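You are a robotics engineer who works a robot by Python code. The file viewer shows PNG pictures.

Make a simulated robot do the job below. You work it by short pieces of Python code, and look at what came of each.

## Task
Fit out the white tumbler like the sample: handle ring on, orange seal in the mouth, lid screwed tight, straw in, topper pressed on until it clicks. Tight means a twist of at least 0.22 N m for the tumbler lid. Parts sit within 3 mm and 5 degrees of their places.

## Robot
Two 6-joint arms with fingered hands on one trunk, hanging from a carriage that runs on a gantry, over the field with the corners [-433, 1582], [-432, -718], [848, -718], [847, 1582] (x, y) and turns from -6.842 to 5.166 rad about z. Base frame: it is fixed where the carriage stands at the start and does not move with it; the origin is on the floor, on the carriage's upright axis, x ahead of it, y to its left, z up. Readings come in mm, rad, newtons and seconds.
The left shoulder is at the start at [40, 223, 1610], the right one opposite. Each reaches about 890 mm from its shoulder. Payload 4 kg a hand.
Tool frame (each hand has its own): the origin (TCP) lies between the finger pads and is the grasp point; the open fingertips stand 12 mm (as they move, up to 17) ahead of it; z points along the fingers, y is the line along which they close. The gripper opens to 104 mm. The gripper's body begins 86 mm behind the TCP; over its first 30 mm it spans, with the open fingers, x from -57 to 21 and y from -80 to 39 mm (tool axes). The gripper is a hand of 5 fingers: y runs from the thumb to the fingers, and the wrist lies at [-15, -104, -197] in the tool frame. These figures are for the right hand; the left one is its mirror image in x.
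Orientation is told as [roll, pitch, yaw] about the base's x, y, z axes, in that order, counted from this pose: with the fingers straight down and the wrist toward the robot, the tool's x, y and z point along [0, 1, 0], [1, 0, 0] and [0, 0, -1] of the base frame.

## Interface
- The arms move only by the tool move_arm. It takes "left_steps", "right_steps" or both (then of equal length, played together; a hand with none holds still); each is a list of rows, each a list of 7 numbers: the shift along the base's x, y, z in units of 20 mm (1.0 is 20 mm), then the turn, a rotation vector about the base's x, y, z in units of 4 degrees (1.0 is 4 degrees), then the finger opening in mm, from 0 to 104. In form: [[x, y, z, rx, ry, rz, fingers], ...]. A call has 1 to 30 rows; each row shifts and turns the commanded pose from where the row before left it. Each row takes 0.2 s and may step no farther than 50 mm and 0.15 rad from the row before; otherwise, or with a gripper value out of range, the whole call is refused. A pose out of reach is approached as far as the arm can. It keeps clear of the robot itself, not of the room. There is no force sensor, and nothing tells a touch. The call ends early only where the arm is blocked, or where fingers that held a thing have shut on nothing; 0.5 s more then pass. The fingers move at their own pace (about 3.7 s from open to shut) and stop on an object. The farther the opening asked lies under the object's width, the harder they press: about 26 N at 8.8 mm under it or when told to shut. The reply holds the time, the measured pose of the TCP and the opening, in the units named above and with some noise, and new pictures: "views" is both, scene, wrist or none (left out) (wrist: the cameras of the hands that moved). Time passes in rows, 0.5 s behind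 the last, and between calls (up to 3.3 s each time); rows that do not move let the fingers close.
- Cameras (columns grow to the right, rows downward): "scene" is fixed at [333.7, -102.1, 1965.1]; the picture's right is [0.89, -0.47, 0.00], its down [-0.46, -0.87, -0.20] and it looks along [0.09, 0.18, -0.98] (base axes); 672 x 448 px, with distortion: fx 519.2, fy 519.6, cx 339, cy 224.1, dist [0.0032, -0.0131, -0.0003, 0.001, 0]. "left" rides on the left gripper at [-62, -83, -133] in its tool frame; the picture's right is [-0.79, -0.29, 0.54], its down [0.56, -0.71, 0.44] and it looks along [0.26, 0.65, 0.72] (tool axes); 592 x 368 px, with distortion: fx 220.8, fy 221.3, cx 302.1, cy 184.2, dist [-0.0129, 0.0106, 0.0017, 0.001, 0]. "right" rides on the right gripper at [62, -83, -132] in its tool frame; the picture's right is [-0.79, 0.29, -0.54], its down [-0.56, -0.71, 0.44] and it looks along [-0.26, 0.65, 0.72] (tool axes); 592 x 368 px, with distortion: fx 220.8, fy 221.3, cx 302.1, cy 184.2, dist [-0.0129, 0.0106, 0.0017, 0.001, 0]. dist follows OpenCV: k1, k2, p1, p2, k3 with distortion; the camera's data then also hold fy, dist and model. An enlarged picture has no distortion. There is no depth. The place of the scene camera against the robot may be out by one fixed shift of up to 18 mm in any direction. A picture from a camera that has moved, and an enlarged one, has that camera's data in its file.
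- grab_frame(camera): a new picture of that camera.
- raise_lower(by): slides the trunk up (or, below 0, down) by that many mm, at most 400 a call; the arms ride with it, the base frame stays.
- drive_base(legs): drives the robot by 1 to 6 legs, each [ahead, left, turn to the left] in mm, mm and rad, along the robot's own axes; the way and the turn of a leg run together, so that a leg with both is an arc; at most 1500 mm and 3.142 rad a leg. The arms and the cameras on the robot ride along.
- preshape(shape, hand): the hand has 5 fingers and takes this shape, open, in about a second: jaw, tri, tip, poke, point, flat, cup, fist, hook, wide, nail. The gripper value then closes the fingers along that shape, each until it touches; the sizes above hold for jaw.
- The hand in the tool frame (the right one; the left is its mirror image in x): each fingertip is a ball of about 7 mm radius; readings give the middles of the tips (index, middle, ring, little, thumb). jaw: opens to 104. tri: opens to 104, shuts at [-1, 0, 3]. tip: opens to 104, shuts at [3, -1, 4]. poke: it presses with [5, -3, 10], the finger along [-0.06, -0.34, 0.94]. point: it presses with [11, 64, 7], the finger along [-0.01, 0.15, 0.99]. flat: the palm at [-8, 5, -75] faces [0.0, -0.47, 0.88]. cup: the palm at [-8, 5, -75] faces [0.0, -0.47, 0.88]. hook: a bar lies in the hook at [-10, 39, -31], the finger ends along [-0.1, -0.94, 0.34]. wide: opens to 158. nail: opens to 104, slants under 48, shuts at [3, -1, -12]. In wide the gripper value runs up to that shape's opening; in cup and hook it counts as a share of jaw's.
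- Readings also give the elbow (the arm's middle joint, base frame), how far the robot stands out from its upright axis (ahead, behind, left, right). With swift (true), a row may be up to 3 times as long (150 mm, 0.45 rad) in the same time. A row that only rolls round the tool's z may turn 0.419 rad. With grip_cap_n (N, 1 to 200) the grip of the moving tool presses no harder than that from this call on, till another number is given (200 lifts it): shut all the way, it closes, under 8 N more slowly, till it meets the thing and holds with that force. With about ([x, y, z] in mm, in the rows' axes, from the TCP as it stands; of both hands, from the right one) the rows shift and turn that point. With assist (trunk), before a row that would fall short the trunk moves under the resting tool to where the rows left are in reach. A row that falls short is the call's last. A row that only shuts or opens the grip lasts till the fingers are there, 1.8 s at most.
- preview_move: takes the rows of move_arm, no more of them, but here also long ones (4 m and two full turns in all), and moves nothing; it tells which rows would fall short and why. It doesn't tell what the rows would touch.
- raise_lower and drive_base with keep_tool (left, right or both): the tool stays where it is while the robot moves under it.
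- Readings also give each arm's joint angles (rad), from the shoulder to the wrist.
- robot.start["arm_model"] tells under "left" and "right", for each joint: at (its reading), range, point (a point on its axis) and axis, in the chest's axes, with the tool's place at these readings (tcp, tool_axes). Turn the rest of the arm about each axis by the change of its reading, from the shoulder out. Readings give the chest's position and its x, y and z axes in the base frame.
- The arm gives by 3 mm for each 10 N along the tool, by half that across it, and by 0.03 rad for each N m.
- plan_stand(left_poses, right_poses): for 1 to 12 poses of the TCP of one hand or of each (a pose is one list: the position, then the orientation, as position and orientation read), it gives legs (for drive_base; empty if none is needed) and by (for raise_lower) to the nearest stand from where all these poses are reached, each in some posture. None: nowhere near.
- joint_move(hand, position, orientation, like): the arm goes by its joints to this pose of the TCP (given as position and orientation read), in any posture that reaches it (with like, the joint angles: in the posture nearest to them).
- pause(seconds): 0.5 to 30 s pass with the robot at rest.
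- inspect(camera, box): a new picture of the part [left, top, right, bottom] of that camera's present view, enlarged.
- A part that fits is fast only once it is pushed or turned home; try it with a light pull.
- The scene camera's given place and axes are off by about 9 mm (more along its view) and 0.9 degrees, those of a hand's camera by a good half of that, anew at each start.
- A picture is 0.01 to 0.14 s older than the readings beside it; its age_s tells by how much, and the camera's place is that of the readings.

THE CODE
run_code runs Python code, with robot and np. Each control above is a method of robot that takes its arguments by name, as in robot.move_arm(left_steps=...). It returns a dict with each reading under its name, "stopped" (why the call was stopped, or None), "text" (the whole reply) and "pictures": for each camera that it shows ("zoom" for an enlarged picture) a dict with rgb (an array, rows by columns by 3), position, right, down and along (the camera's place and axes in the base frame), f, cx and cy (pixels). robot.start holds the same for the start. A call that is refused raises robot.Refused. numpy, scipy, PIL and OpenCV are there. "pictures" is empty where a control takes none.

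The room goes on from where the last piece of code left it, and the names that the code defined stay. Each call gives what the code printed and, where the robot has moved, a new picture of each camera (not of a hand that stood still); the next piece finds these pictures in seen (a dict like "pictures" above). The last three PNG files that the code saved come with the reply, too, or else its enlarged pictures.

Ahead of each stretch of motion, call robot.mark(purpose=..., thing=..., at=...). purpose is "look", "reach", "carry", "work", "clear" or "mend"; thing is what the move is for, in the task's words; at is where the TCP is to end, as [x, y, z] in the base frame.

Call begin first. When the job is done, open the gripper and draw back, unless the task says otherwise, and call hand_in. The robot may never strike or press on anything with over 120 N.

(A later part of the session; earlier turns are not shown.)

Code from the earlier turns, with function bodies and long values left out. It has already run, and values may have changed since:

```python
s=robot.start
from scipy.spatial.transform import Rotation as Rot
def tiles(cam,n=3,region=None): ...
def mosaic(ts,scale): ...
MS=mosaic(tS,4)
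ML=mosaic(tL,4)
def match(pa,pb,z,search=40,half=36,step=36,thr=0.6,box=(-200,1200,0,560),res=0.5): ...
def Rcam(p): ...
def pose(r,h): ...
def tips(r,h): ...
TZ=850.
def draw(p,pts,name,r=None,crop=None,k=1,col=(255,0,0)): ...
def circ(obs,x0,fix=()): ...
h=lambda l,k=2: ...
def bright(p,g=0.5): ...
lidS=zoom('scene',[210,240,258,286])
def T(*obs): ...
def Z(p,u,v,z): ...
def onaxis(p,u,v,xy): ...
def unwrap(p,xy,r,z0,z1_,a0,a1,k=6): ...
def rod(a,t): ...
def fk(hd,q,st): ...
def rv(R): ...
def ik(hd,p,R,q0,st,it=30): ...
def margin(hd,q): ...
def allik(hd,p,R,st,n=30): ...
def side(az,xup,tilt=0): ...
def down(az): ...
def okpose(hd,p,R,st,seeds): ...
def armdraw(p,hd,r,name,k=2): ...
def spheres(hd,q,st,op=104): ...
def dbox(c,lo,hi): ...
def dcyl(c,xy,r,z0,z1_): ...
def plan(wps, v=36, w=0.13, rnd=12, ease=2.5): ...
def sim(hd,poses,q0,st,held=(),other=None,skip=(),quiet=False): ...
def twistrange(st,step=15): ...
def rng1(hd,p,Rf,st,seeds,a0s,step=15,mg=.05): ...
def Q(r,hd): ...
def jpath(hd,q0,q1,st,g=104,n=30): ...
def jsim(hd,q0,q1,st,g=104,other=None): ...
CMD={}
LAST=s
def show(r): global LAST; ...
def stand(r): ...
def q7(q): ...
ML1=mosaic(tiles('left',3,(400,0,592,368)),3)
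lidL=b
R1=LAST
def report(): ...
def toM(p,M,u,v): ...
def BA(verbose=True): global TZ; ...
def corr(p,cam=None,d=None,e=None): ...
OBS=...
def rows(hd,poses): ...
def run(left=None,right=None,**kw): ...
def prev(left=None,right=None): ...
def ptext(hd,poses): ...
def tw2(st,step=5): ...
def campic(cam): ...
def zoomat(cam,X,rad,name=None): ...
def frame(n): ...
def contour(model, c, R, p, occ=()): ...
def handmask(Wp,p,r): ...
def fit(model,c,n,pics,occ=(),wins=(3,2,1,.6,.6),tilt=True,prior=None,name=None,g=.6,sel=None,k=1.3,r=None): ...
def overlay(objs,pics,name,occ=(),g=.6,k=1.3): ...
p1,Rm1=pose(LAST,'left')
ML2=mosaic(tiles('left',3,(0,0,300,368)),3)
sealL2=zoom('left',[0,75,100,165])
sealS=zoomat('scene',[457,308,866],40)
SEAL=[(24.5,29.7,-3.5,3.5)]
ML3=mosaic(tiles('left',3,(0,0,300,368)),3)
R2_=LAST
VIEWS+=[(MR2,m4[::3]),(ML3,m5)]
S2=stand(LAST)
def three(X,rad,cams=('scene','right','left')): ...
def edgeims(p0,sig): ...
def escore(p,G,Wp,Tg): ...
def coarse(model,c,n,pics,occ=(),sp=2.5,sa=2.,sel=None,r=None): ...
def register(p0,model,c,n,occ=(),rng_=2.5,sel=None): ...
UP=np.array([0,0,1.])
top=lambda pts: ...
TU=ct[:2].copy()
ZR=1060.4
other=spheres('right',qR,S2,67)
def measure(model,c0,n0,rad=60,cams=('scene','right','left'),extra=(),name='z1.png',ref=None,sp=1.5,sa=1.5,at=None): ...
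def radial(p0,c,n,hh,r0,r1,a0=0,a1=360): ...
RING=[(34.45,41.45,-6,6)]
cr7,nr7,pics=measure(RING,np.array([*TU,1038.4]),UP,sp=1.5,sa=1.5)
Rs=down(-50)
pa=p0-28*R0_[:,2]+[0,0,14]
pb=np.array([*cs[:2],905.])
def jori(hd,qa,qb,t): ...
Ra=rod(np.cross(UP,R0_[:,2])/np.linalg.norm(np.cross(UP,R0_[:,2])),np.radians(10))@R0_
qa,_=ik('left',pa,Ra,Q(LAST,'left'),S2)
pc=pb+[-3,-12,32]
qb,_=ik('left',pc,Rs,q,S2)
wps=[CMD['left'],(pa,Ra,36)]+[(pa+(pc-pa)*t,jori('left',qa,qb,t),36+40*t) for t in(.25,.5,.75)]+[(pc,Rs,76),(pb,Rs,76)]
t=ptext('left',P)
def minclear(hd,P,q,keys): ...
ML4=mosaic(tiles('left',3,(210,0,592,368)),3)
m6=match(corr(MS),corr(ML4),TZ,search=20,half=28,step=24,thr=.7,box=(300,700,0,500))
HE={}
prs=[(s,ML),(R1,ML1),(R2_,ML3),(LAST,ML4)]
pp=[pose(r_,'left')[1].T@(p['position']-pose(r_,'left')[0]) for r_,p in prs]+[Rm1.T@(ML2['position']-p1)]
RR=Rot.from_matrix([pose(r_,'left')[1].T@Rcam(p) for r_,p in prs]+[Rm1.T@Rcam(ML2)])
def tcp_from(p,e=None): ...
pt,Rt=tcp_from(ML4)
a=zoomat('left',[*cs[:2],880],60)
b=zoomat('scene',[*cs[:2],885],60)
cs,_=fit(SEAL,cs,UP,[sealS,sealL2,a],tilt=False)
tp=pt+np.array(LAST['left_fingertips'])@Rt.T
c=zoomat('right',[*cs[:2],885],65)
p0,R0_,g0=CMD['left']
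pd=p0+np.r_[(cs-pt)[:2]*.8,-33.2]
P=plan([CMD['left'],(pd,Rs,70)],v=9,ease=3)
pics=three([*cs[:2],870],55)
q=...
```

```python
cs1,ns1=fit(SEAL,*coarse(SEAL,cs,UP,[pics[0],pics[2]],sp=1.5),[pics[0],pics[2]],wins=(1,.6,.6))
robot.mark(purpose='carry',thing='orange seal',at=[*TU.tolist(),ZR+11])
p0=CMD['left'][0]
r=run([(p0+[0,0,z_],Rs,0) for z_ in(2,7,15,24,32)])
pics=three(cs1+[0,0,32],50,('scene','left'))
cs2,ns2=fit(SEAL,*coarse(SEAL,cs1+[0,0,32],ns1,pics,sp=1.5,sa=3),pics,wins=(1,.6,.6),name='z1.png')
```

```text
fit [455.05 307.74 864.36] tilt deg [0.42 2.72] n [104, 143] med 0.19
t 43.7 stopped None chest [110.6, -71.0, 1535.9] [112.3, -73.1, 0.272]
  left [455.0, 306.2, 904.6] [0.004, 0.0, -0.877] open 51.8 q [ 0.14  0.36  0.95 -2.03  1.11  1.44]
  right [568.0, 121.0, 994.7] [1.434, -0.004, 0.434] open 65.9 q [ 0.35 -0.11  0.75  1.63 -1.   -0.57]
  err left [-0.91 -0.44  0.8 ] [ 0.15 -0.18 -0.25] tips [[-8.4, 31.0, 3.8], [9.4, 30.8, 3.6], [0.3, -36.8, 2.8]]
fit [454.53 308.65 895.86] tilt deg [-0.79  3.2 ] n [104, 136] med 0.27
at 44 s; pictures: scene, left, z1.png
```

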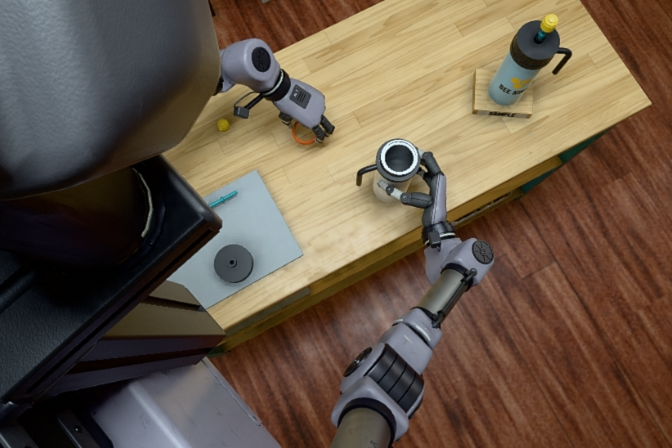

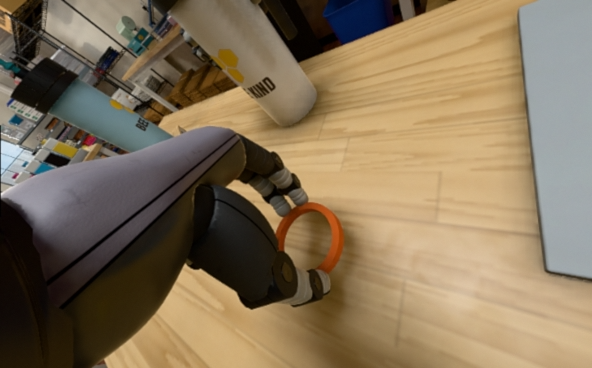

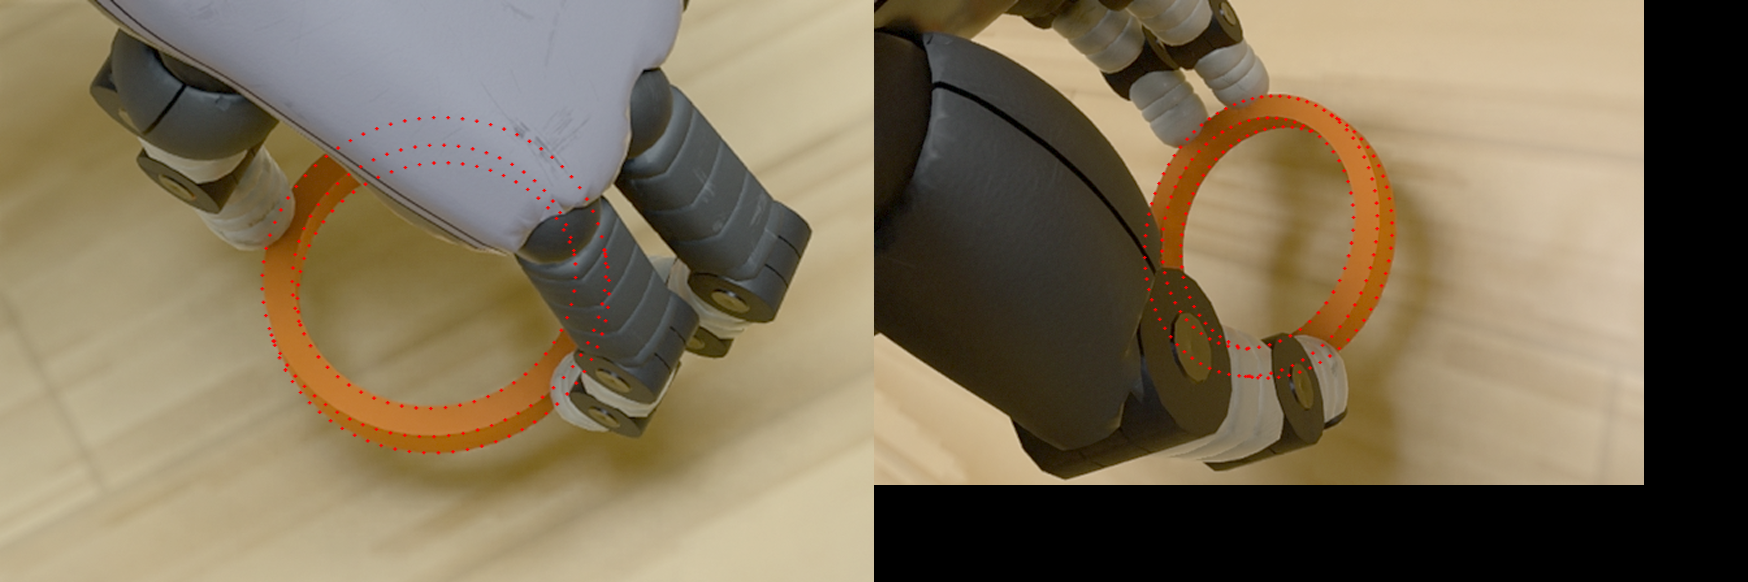

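```python
OBS.pop('seal',0)
p0=CMD['left'][0];d=np.array([*TU,ZR+3.5+9])-cs2;pe=p0+d
heldseal=[(np.array([27*np.cos(t),27*np.sin(t),9]),4.5) for t in np.linspace(0,2*np.pi,12,endpoint=False)]
P=plan([CMD['left'],(np.r_[p0[:2]+d[:2]*.5,pe[2]+12],Rs,0),(pe+[-5,8,14],Rs,0),(pe,Rs,0)],v=24,rnd=10,ease=3)
sim('left',P,Q(LAST,'left'),S2,held=heldseal,other=other);t=ptext('left',P+[(pe-[0,0,12],Rs,0)]);print(t)
if t.startswith('every'):
    r=run(P)
    RINGO=[(RING,cr7,np.eye(3))]
    cs3,ns3,pics=measure(SEAL,cs2+d,ns2,rad=52,extra=RINGO,sa=2.5,at=[*TU,ZR+3])
```

```text
left 16 rows; margin (0.17, 15, (0.26, -0.02, 1.51, -2.58, 1.49, 2.04)) sv 0.32 maxdq 0.1 end [ 0.26 -0.02  1.51 -2.58  1.49  2.04] 
    {'table': (36.2, 'held', 0), 'tumbler': (5.3, 'held', 15), 'handle': (22.3, 'held', 15)}
every row is in reach
t 47.4 stopped None chest [110.6, -71.0, 1536.0] [112.3, -73.0, 0.272]
  left [566.7, 118.4, 1079.9] [0.004, 0.0, -0.877] open 51.7 q [ 0.26 -0.02  1.51 -2.58  1.49  2.03]
  right [568.1, 121.0, 994.7] [1.433, -0.006, 0.431] open 65.8 q [ 0.35 -0.11  0.76  1.63 -1.   -0.56]
  err left [ 0.89  0.4  -0.94] [ 0.15 -0.18 -0.25] tips [[-8.4, 31.0, 3.8], [9.4, 30.8, 3.6], [0.3, -36.8, 2.8]]
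reg scene [-0.15  0.15]
reg right [-0.55  0.5 ]
reg left [ 0.5 -0.3]
fit [ 566.    121.95 1072.2 ] tilt deg [0.32 2.02] n [110, 43, 139] med 0.21
offset from axis [ 1.57  1.94 11.8 ]
at 47 s; pictures: scene, left, z1.png
```

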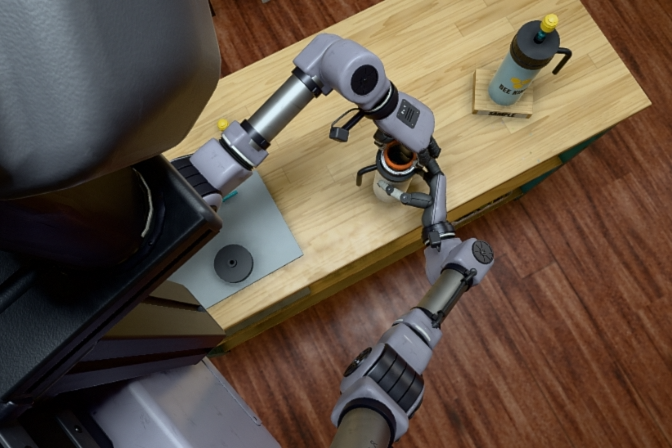

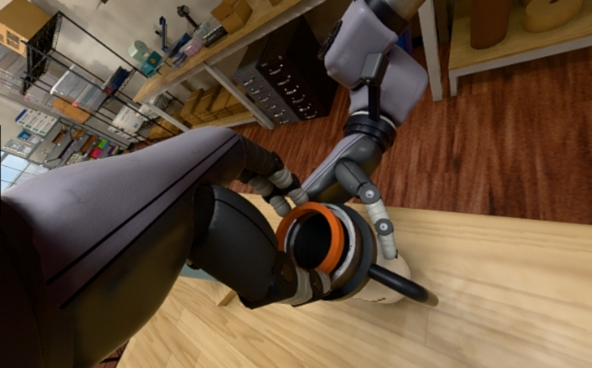

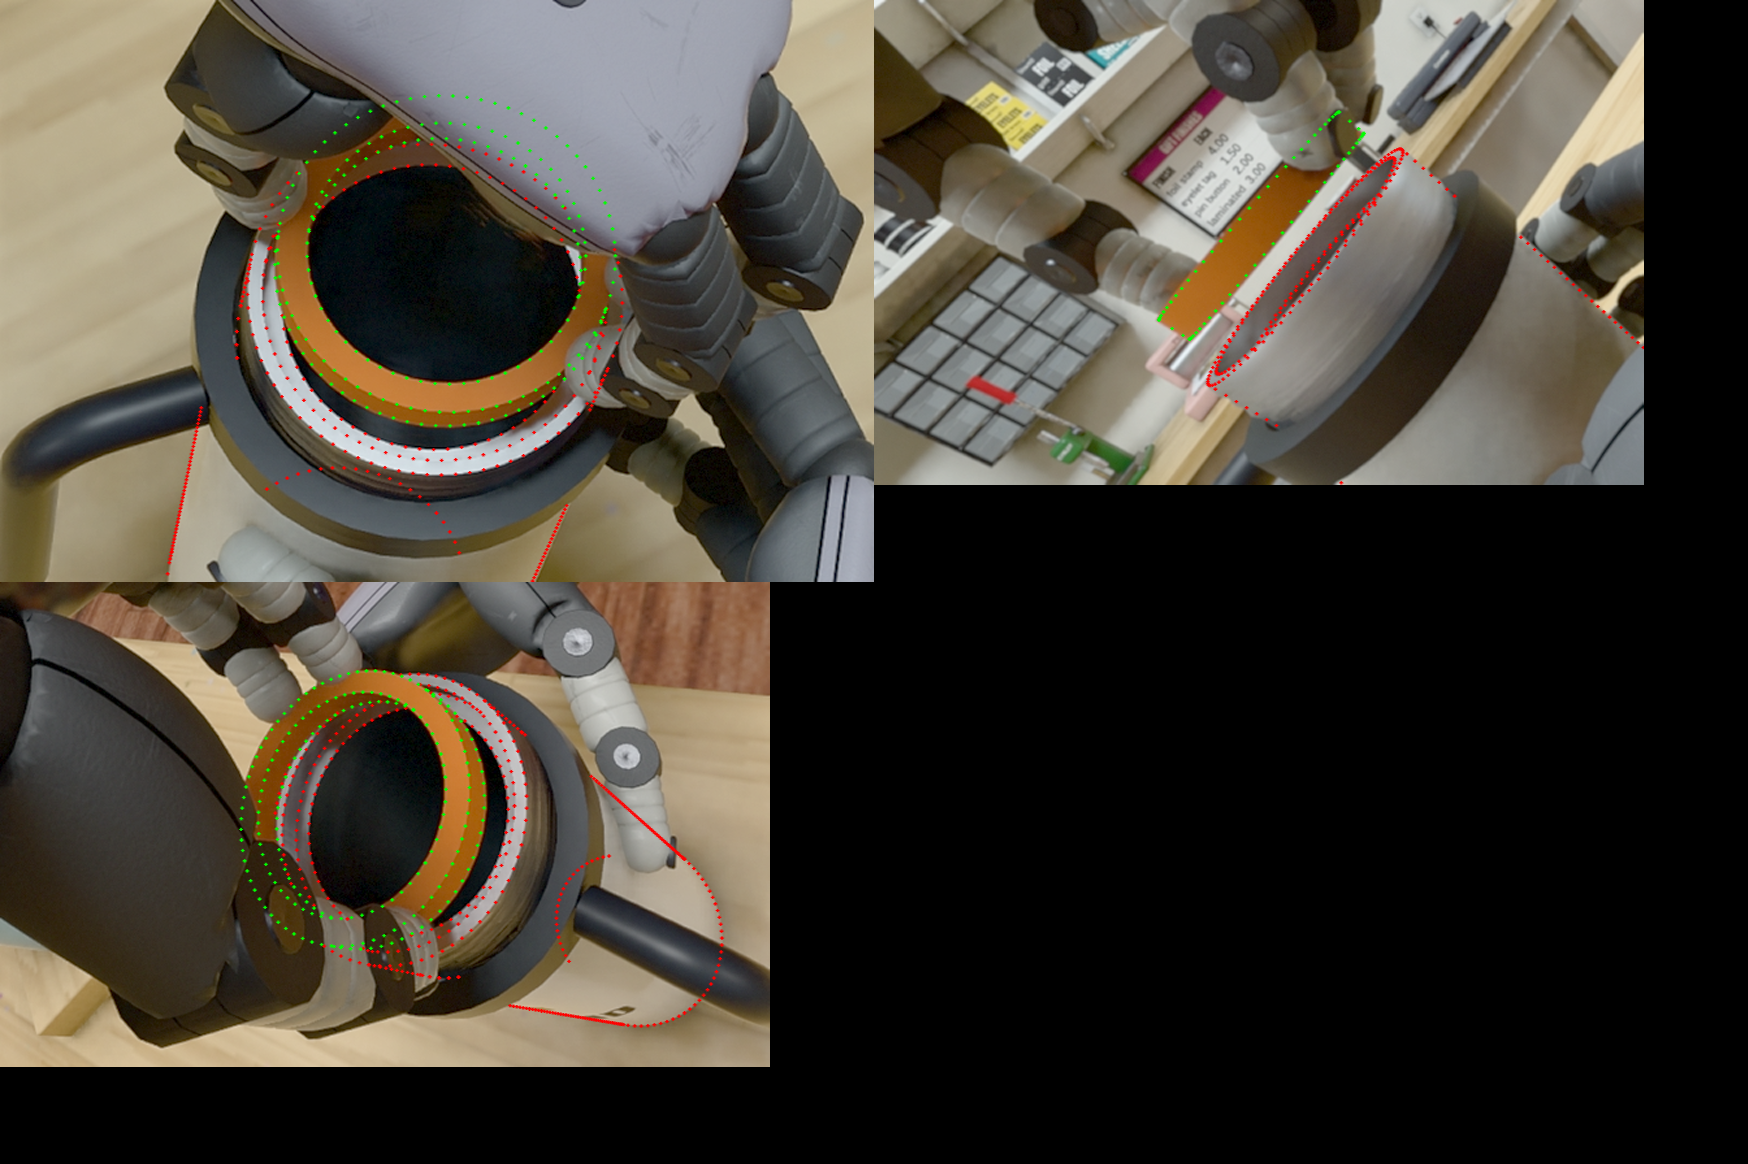

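```python
def retarget(c,n,cgoal,gain=1.,hd='left'):
    p0,R0,g=CMD[hd];dR=Rot.from_rotvec(np.cross(n,UP)*gain).as_matrix()
    return (np.array(cgoal)+dR@(p0-c),dR@R0,g)
tgt=np.array([*TU,ZR+3.5+1.8])
P=plan([CMD['left'],retarget(cs3,ns3,tgt,.8)],v=2.6,ease=2)
r=run(P)
cs4,ns4,pics=measure(SEAL,tgt,UP,rad=48,extra=RINGO,sa=1.5,sp=1,at=[*TU,ZR])
```

```text
t 48.7 stopped None chest [110.6, -71.1, 1535.9] [112.3, -73.0, 0.272]
  left [564.2, 116.3, 1076.1] [0.023, 0.013, -0.875] open 51.7 q [ 0.24 -0.03  1.53 -2.61  1.48  2.02]
  right [568.0, 120.8, 994.7] [1.433, -0.008, 0.433] open 65.3 q [ 0.35 -0.11  0.75  1.63 -1.   -0.57]
  err left [-0.01  0.48  1.87] [-0.2  -0.28 -0.15] tips [[-8.4, 31.0, 3.8], [9.4, 30.8, 3.6], [0.3, -36.8, 2.8]]
reg scene [-0.1   0.25]
reg right [-0.45  0.25]
reg left [ 0.55 -1.7 ]
fit [ 563.47  119.86 1067.02] tilt deg [-0.06  0.4 ] n [102, 99, 145] med 0.14
offset from axis [-0.97 -0.15  6.62]
at 49 s; pictures: scene, left, z1.png
```

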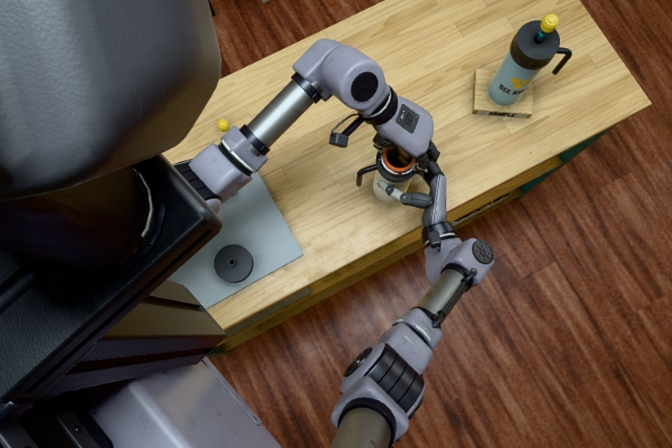

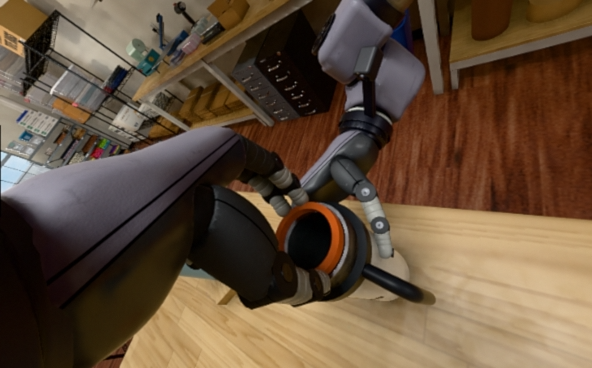

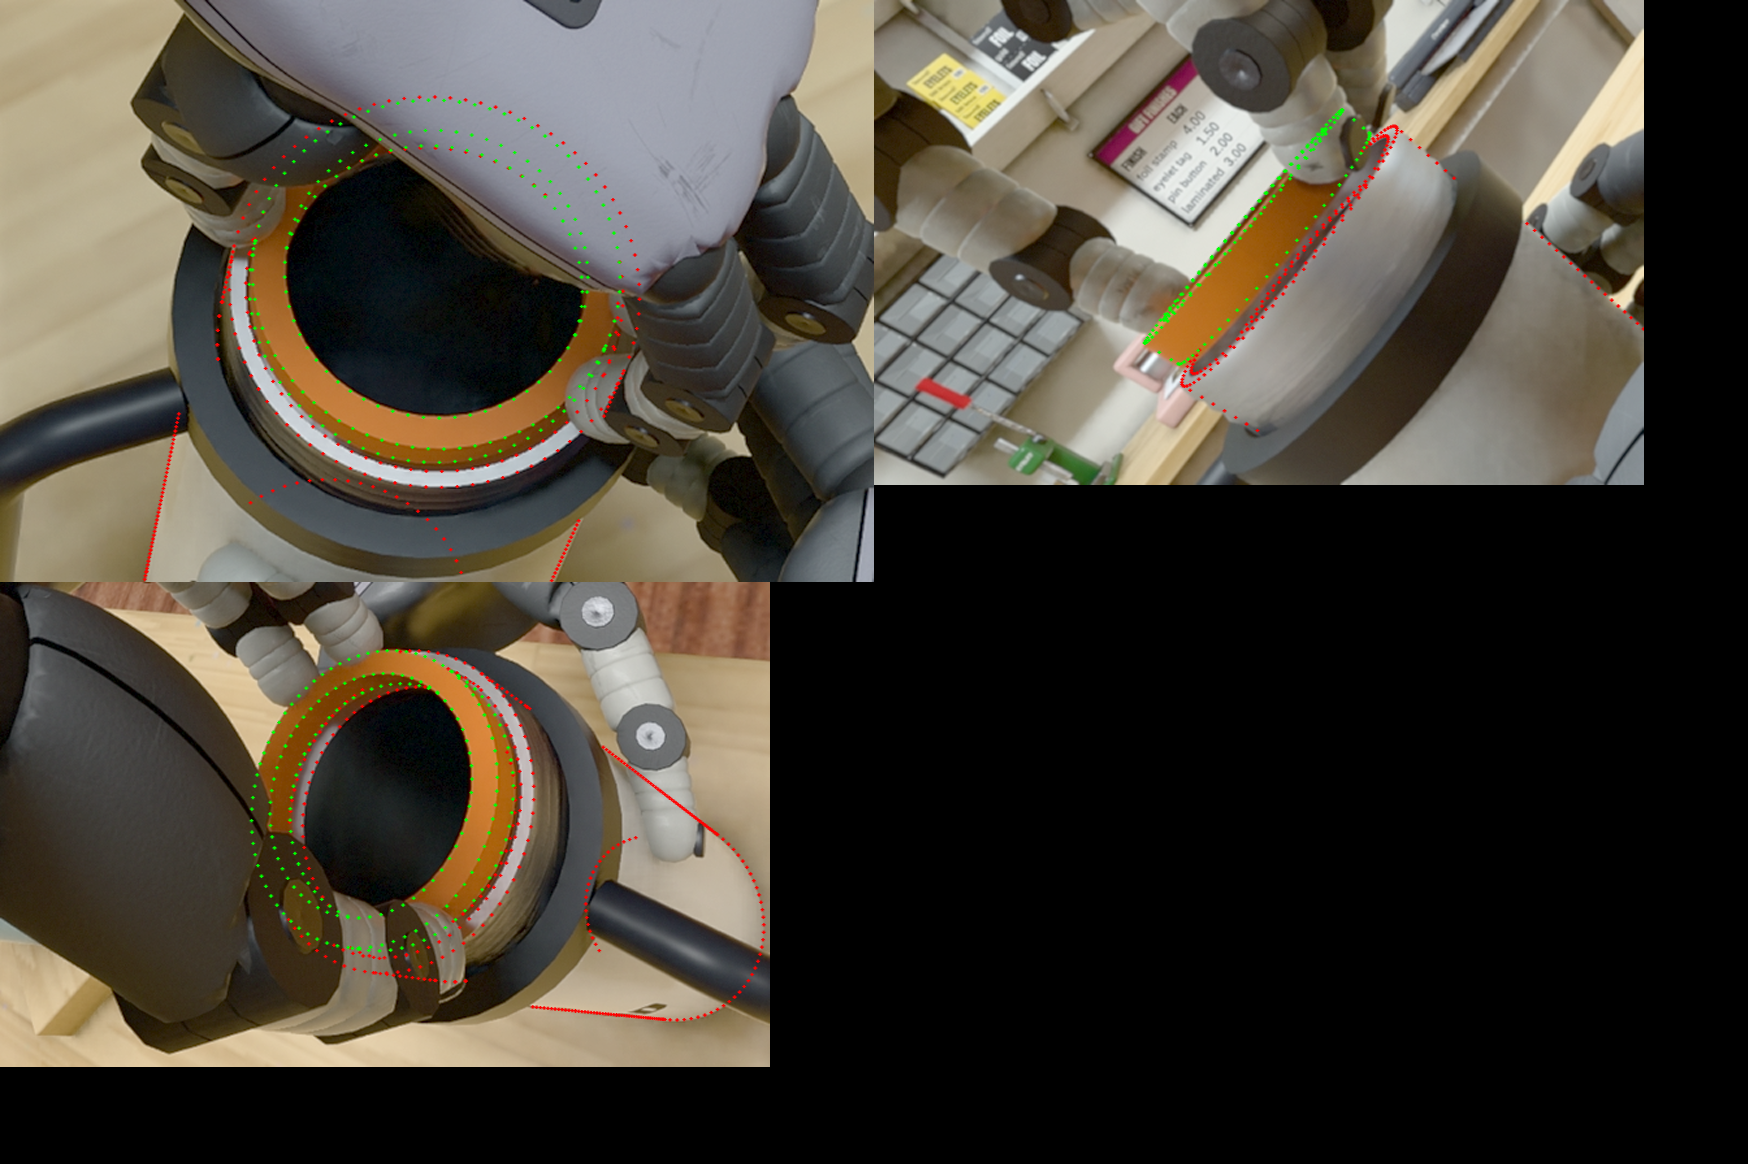

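```python
p0,R0_,_=CMD['left']
r=run([(p0+[1.0,.15,-z_],R0_,0) for z_ in(.8,2,3.3,4.5,5.5)])
cs5,ns5,pics=measure(SEAL,np.array([*TU,cs4[2]-5.5]),UP,rad=48,extra=RINGO,sa=1.5,sp=1,at=[*TU,ZR])
```

```text
t 50.2 stopped None chest [110.7, -71.0, 1536.0] [112.3, -73.1, 0.272]
  left [565.7, 116.8, 1071.2] [0.023, 0.012, -0.877] open 52.6 q [ 0.24 -0.03  1.52 -2.61  1.46  2.01]
  right [568.1, 121.0, 994.7] [1.432, -0.004, 0.433] open 64.7 q [ 0.35 -0.11  0.75  1.63 -1.   -0.57]
  err left [0.49 0.83 2.47] [-0.24 -0.31 -0.26] tips [[-8.4, 31.0, 3.8], [10.6, 31.4, 2.7], [-0.4, -36.9, 2.2]]
reg scene [-0.   0.3]
reg right [-0.4 -0.1]
reg left [0.2  0.35]
fit [ 563.56  119.33 1063.2 ] tilt deg [3.47 3.43] n [101, 93, 142] med 0.13
offset from axis [-0.88 -0.68  2.8 ]
at 50 s; pictures: scene, left, z1.png
```

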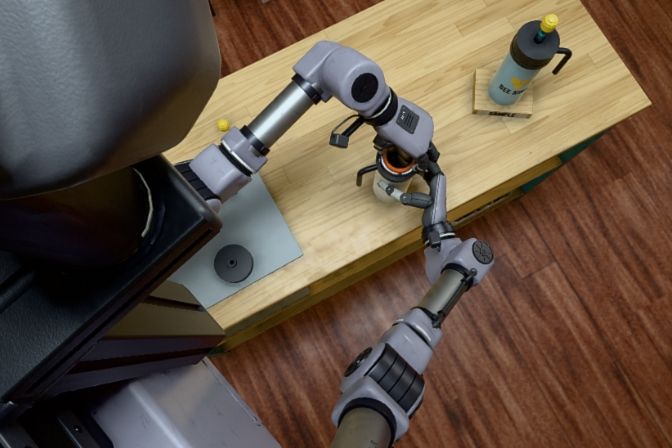

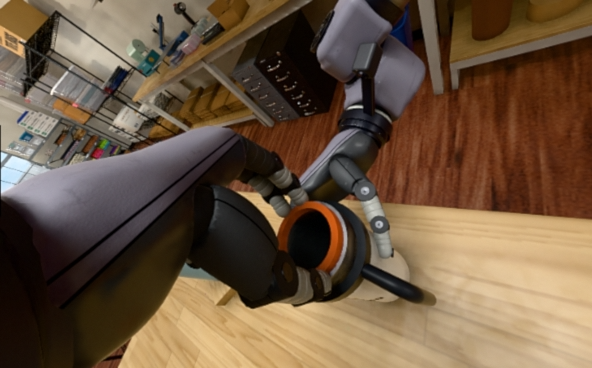

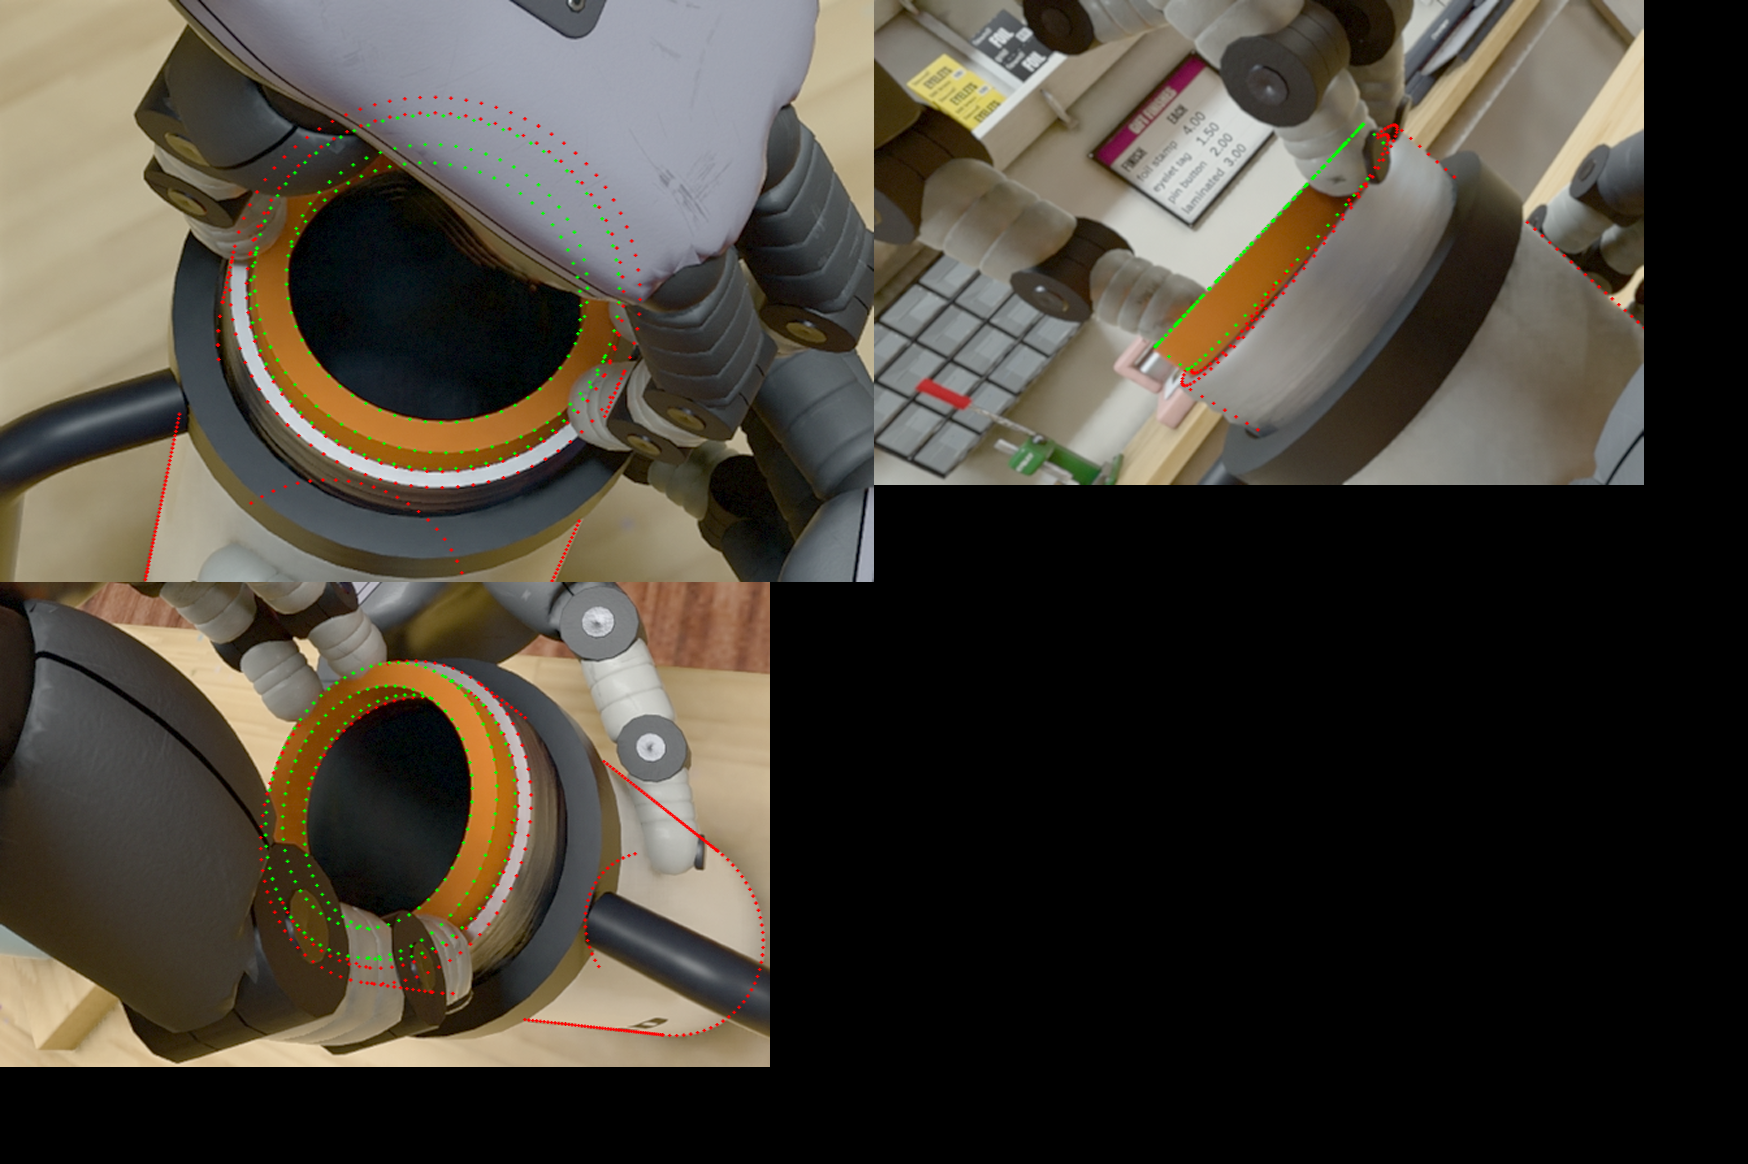

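```python
p0,R0_,_=CMD['left']
r=run([(p0+np.array([1.2,.9,.3])*t,R0_,0) for t in(.5,1)])
cs6,ns6,pics=measure(SEAL,cs5+[.8,.6,0],ns5,rad=48,extra=RINGO,sa=2,sp=1,at=[*TU,ZR])
```

```text
t 51.1 stopped None chest [110.7, -71.0, 1535.9] [112.3, -73.1, 0.272]
  left [566.2, 117.3, 1071.4] [0.023, 0.009, -0.88] open 51.6 q [ 0.24 -0.03  1.51 -2.61  1.47  2.01]
  right [568.3, 120.9, 994.8] [1.432, -0.004, 0.433] open 63.9 q [ 0.35 -0.11  0.75  1.63 -1.01 -0.57]
  err left [-0.21  0.43  2.37] [-0.37 -0.42 -0.43] tips [[-8.4, 31.0, 3.8], [10.6, 31.4, 2.7], [0.7, -36.8, 3.2]]
reg scene [0.3 0.1]
reg right [-0.3  -0.15]
reg left [-0.85 -1.65]
fit [ 564.57  120.18 1062.82] tilt deg [0.93 1.56] n [100, 101, 138] med 0.14
offset from axis [0.14 0.17 2.42]
at 51 s; pictures: scene, z1.png
```

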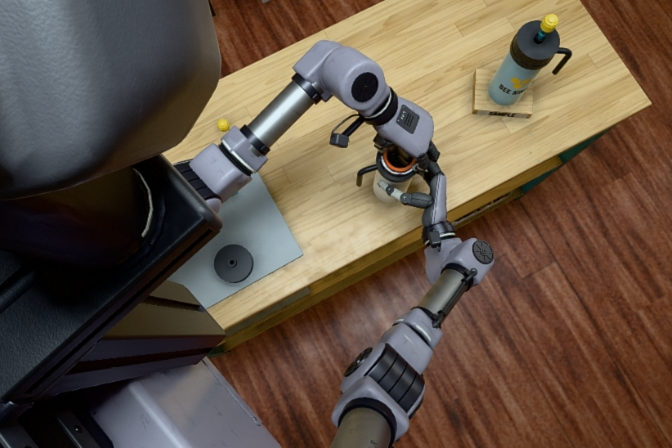

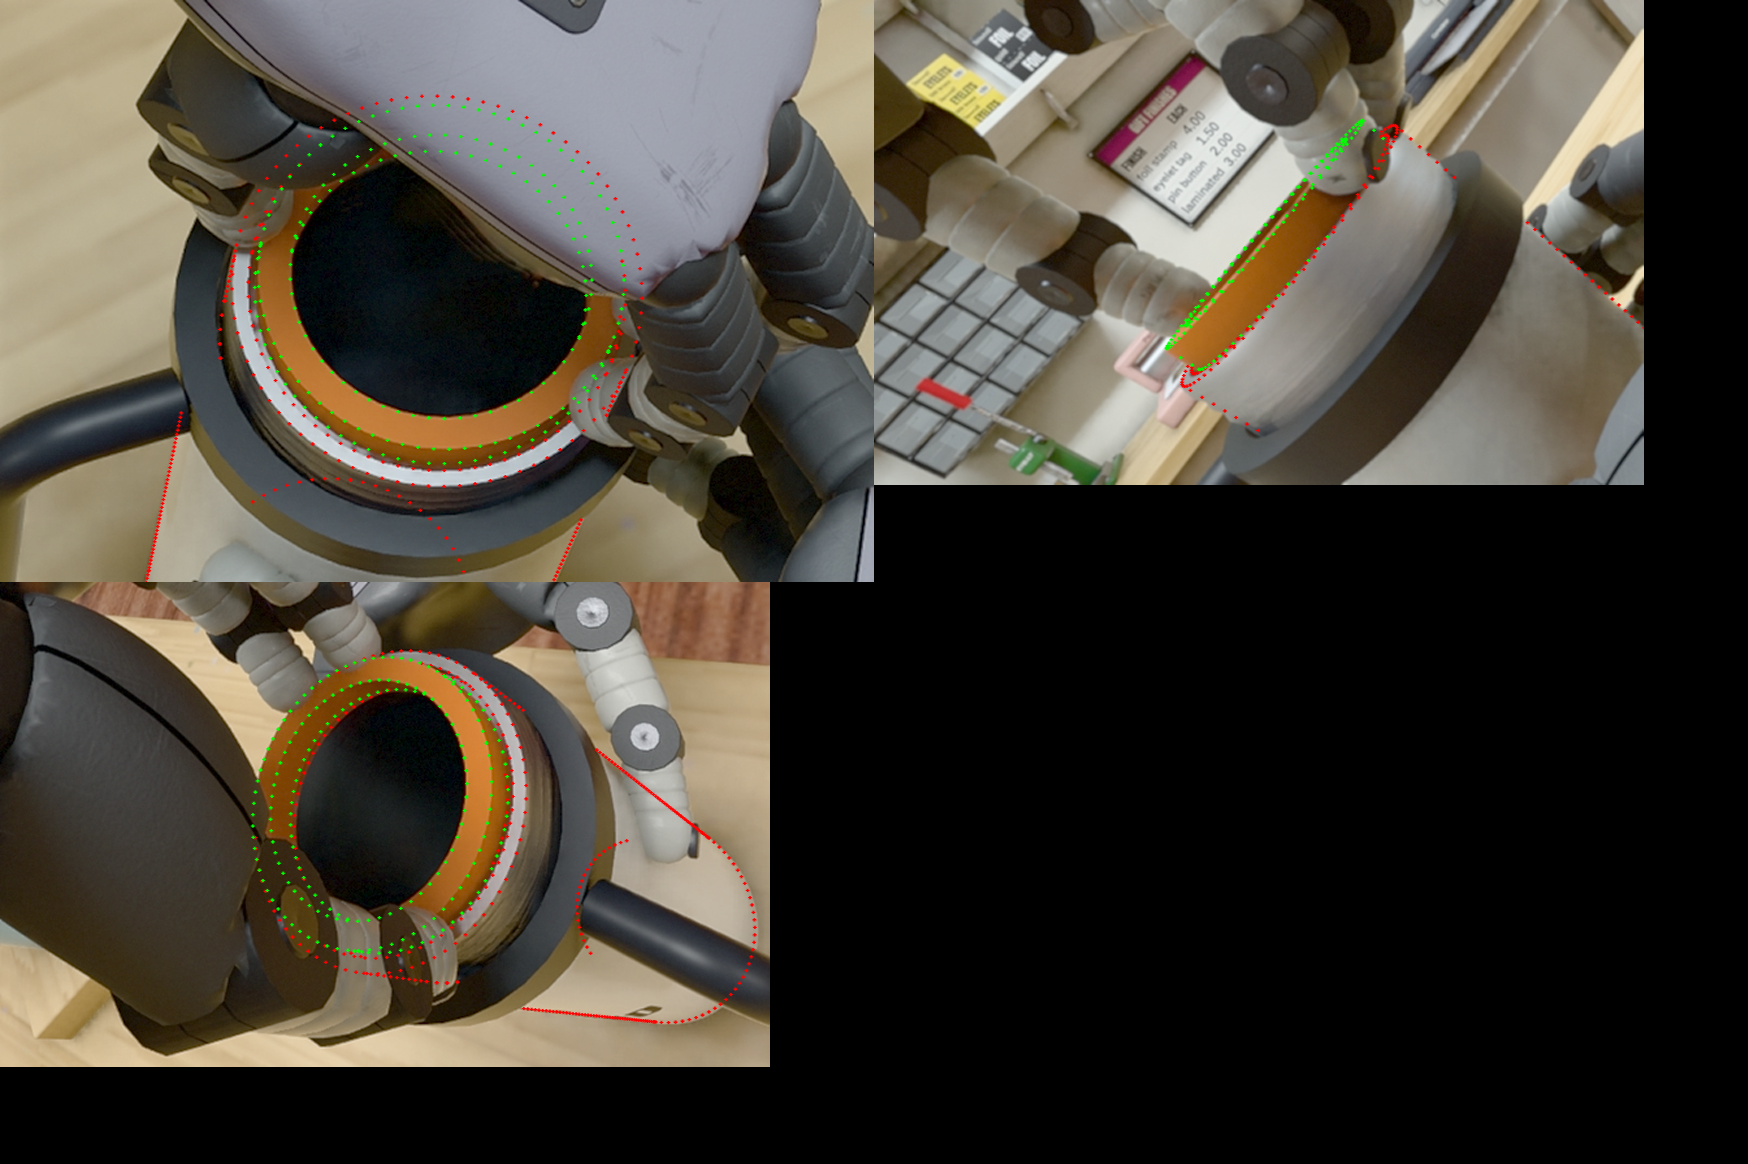

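```python
p0,R0_,_=CMD['left']
robot.mark(purpose='clear',thing='orange seal',at=p0.tolist())
r=run([(p0,R0_,72)])
cs7,ns7,pics=measure(SEAL,np.array([*TU,ZR-2.5]),UP,rad=48,extra=RINGO,sa=3,sp=1.5,at=[*TU,ZR])
```

```text
t 52.8 stopped None chest [110.6, -71.1, 1535.9] [112.3, -73.1, 0.272]
  left [566.2, 117.0, 1070.3] [0.019, 0.017, -0.87] open 71.8 q [ 0.25 -0.04  1.51 -2.62  1.47  2.02]
  right [568.0, 120.9, 994.7] [1.432, -0.004, 0.433] open 63.9 q [ 0.35 -0.11  0.75  1.63 -1.01 -0.57]
  err left [-0.21  0.13  1.27] [-0.17  0.04  0.14] tips [[-8.4, 41.9, 4.3], [9.9, 43.5, 4.4], [0.5, -43.9, 3.2]]
reg scene [-0.    0.35]
reg right [-0.55 -0.25]
reg left [-0.3 -1. ]
fit [ 564.56  120.53 1058.54] tilt deg [0.26 0.19] n [124, 122, 152] med 0.14
offset from axis [ 0.13  0.52 -1.86]
at 53 s; pictures: scene, left, z1.png
```

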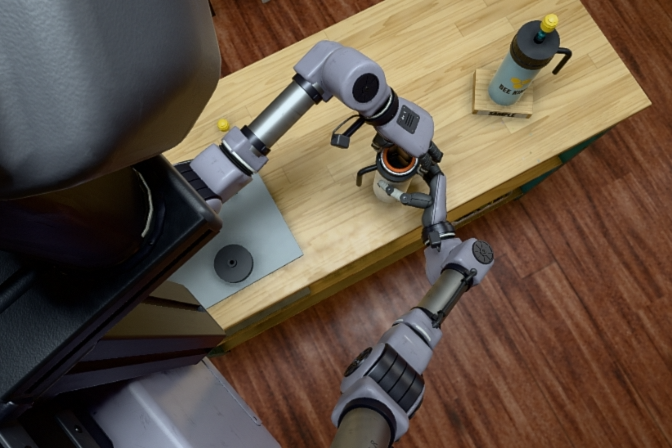

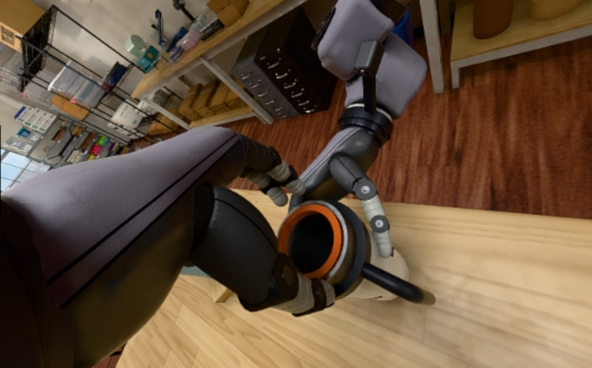

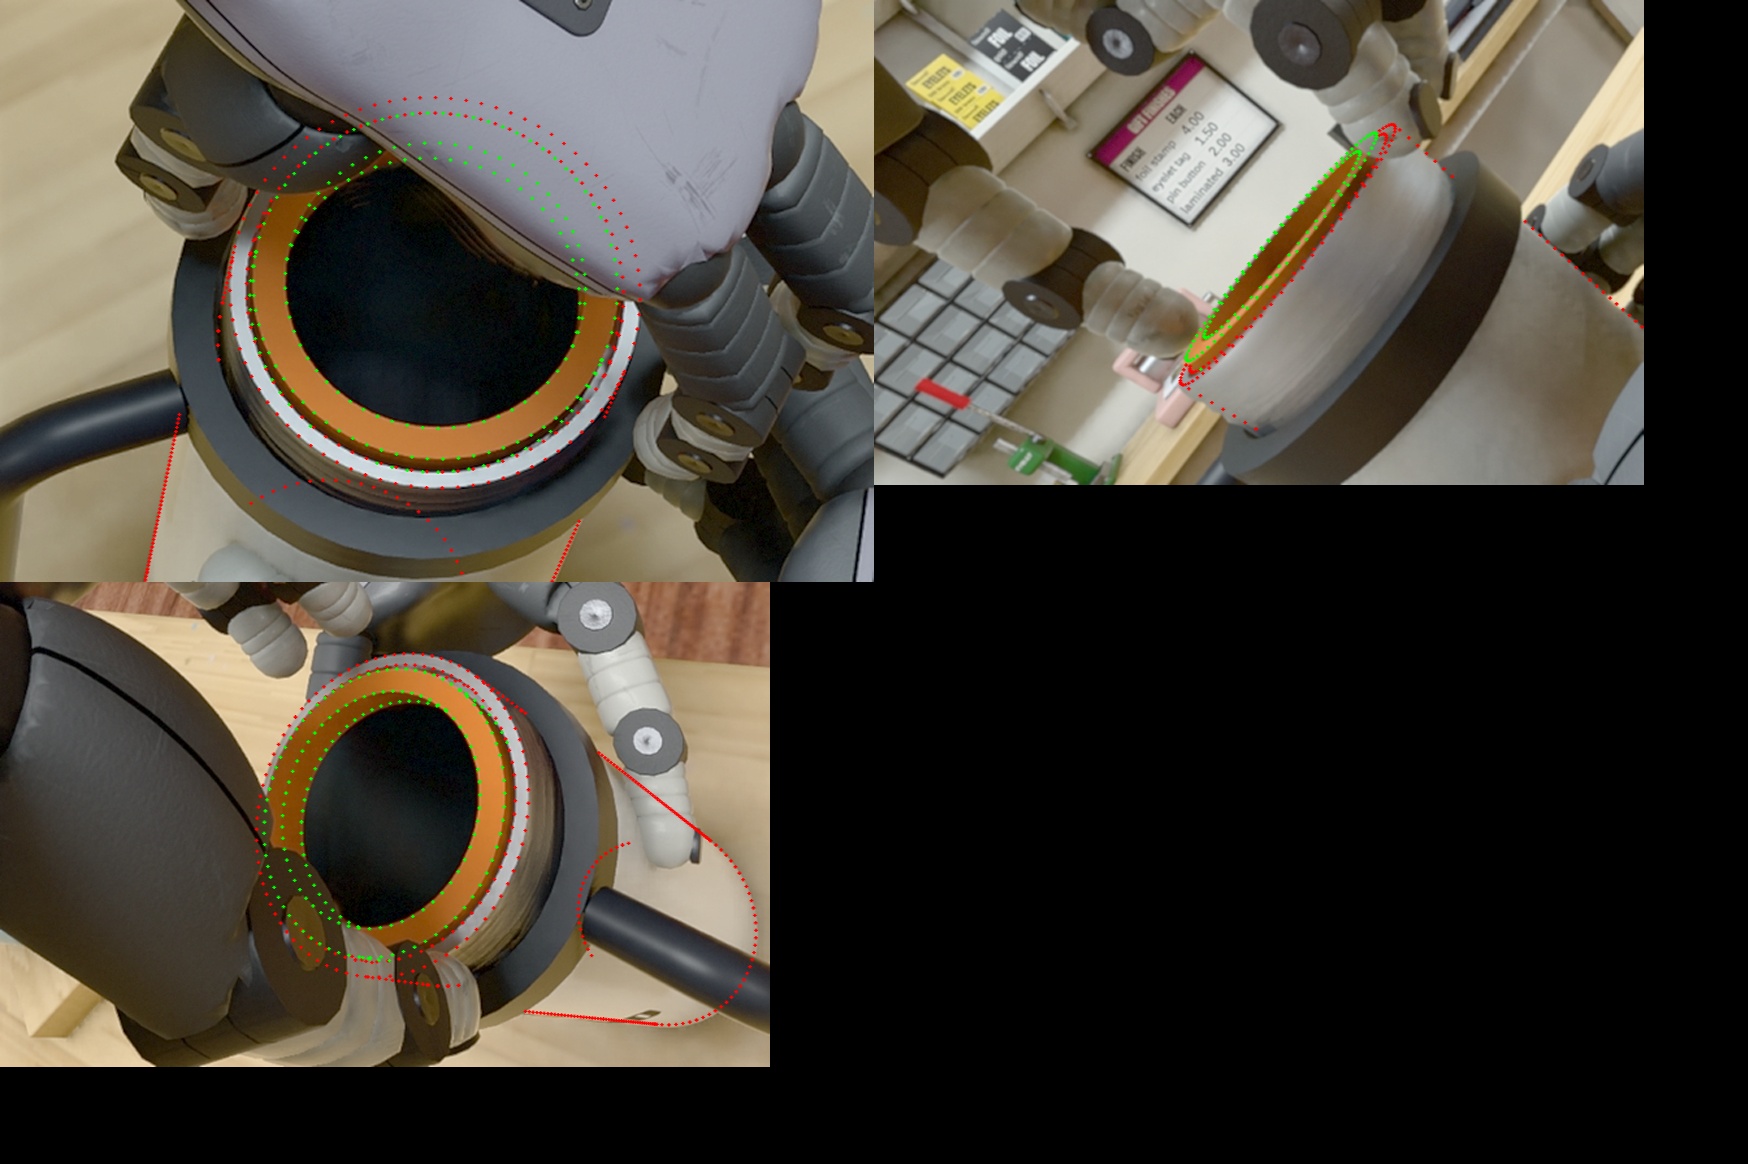

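```python
print(LAST['right_fingertips'])
LID=[(0,39.8,-22,0),(4.7,9.1,0,10)]
cl,nl=fit(LID,*coarse(LID,[188.3,123,891],UP,[lidS,lidL],sa=.01,r=s),[lidS,lidL],tilt=False,wins=(1,.6,.6),name='z1.png',r=s)
print('r top',radial(lidS,cl,UP,0,39,41.5)[::12])
p0,R0_,g0=CMD['left'];Rl=down(-45);pb=cl+[0,0,32]
P=plan([CMD['left'],(p0+[-4,0,30],R0_,76),(p0+[-105,5,22],Rs,88),(pb+[12,0,22],Rl,102),(pb,Rl,102)],v=32,rnd=10,ease=3)
sim('left',P,Q(LAST,'left'),S2,other=other);t=ptext('left',P+[(pb-[0,0,40],Rl,100)]);print(t)
if t.startswith('every'):
    robot.mark(purpose='reach',thing='lid',at=(cl-[0,0,5]).tolist())
    r=run(P)
```

```text
[[9.4, 36.4, 4.2], [-9.7, 37.8, 4.0], [-29.6, 37.3, 0.1], [-49.4, 33.1, -12.1], [-1.0, -44.3, 3.4]]
fit [188.67 122.51 891.11] tilt deg [-0.01  0.03] n [223, 185] med 0.1
r top [39.85 39.8  39.9  39.8  39.75 39.85 39.85 39.75 39.9  40.95 41.2  39.8  39.8  39.8  39.85]
left 17 rows; margin (0.16, 0, (0.25, -0.04, 1.53, -2.62, 1.49, 2.03)) sv 0.27 maxdq 0.1 end [-0.79  0.27  1.77 -2.09  0.77  1.6 ] 
    {'mat': (42.1, 'itip', 16), 'tumbler': (8.2, 'ttip', 0), 'lid': (25.1, 'ttip', 16), 'handle': (22.5, 'itip', 0)}
every row is in reach
t 56.7 stopped None chest [110.6, -71.1, 1535.9] [112.3, -73.0, 0.272]
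  left [186.5, 122.9, 924.3] [0.001, -0.003, -0.789] open 98.3 q [-0.8   0.28  1.77 -2.08  0.76  1.59]
  right [567.9, 120.9, 994.7] [1.432, -0.004, 0.433] open 63.8 q [ 0.35 -0.11  0.75  1.63 -1.   -0.57]
  err left [-2.17  0.39  1.19] [-0.08 -0.16 -0.21] tips [[-10.9, 57.2, 2.7], [10.0, 56.8, 3.7], [0.6, -58.2, 2.0]]
at 57 s; pictures: scene, left, z1.png
```

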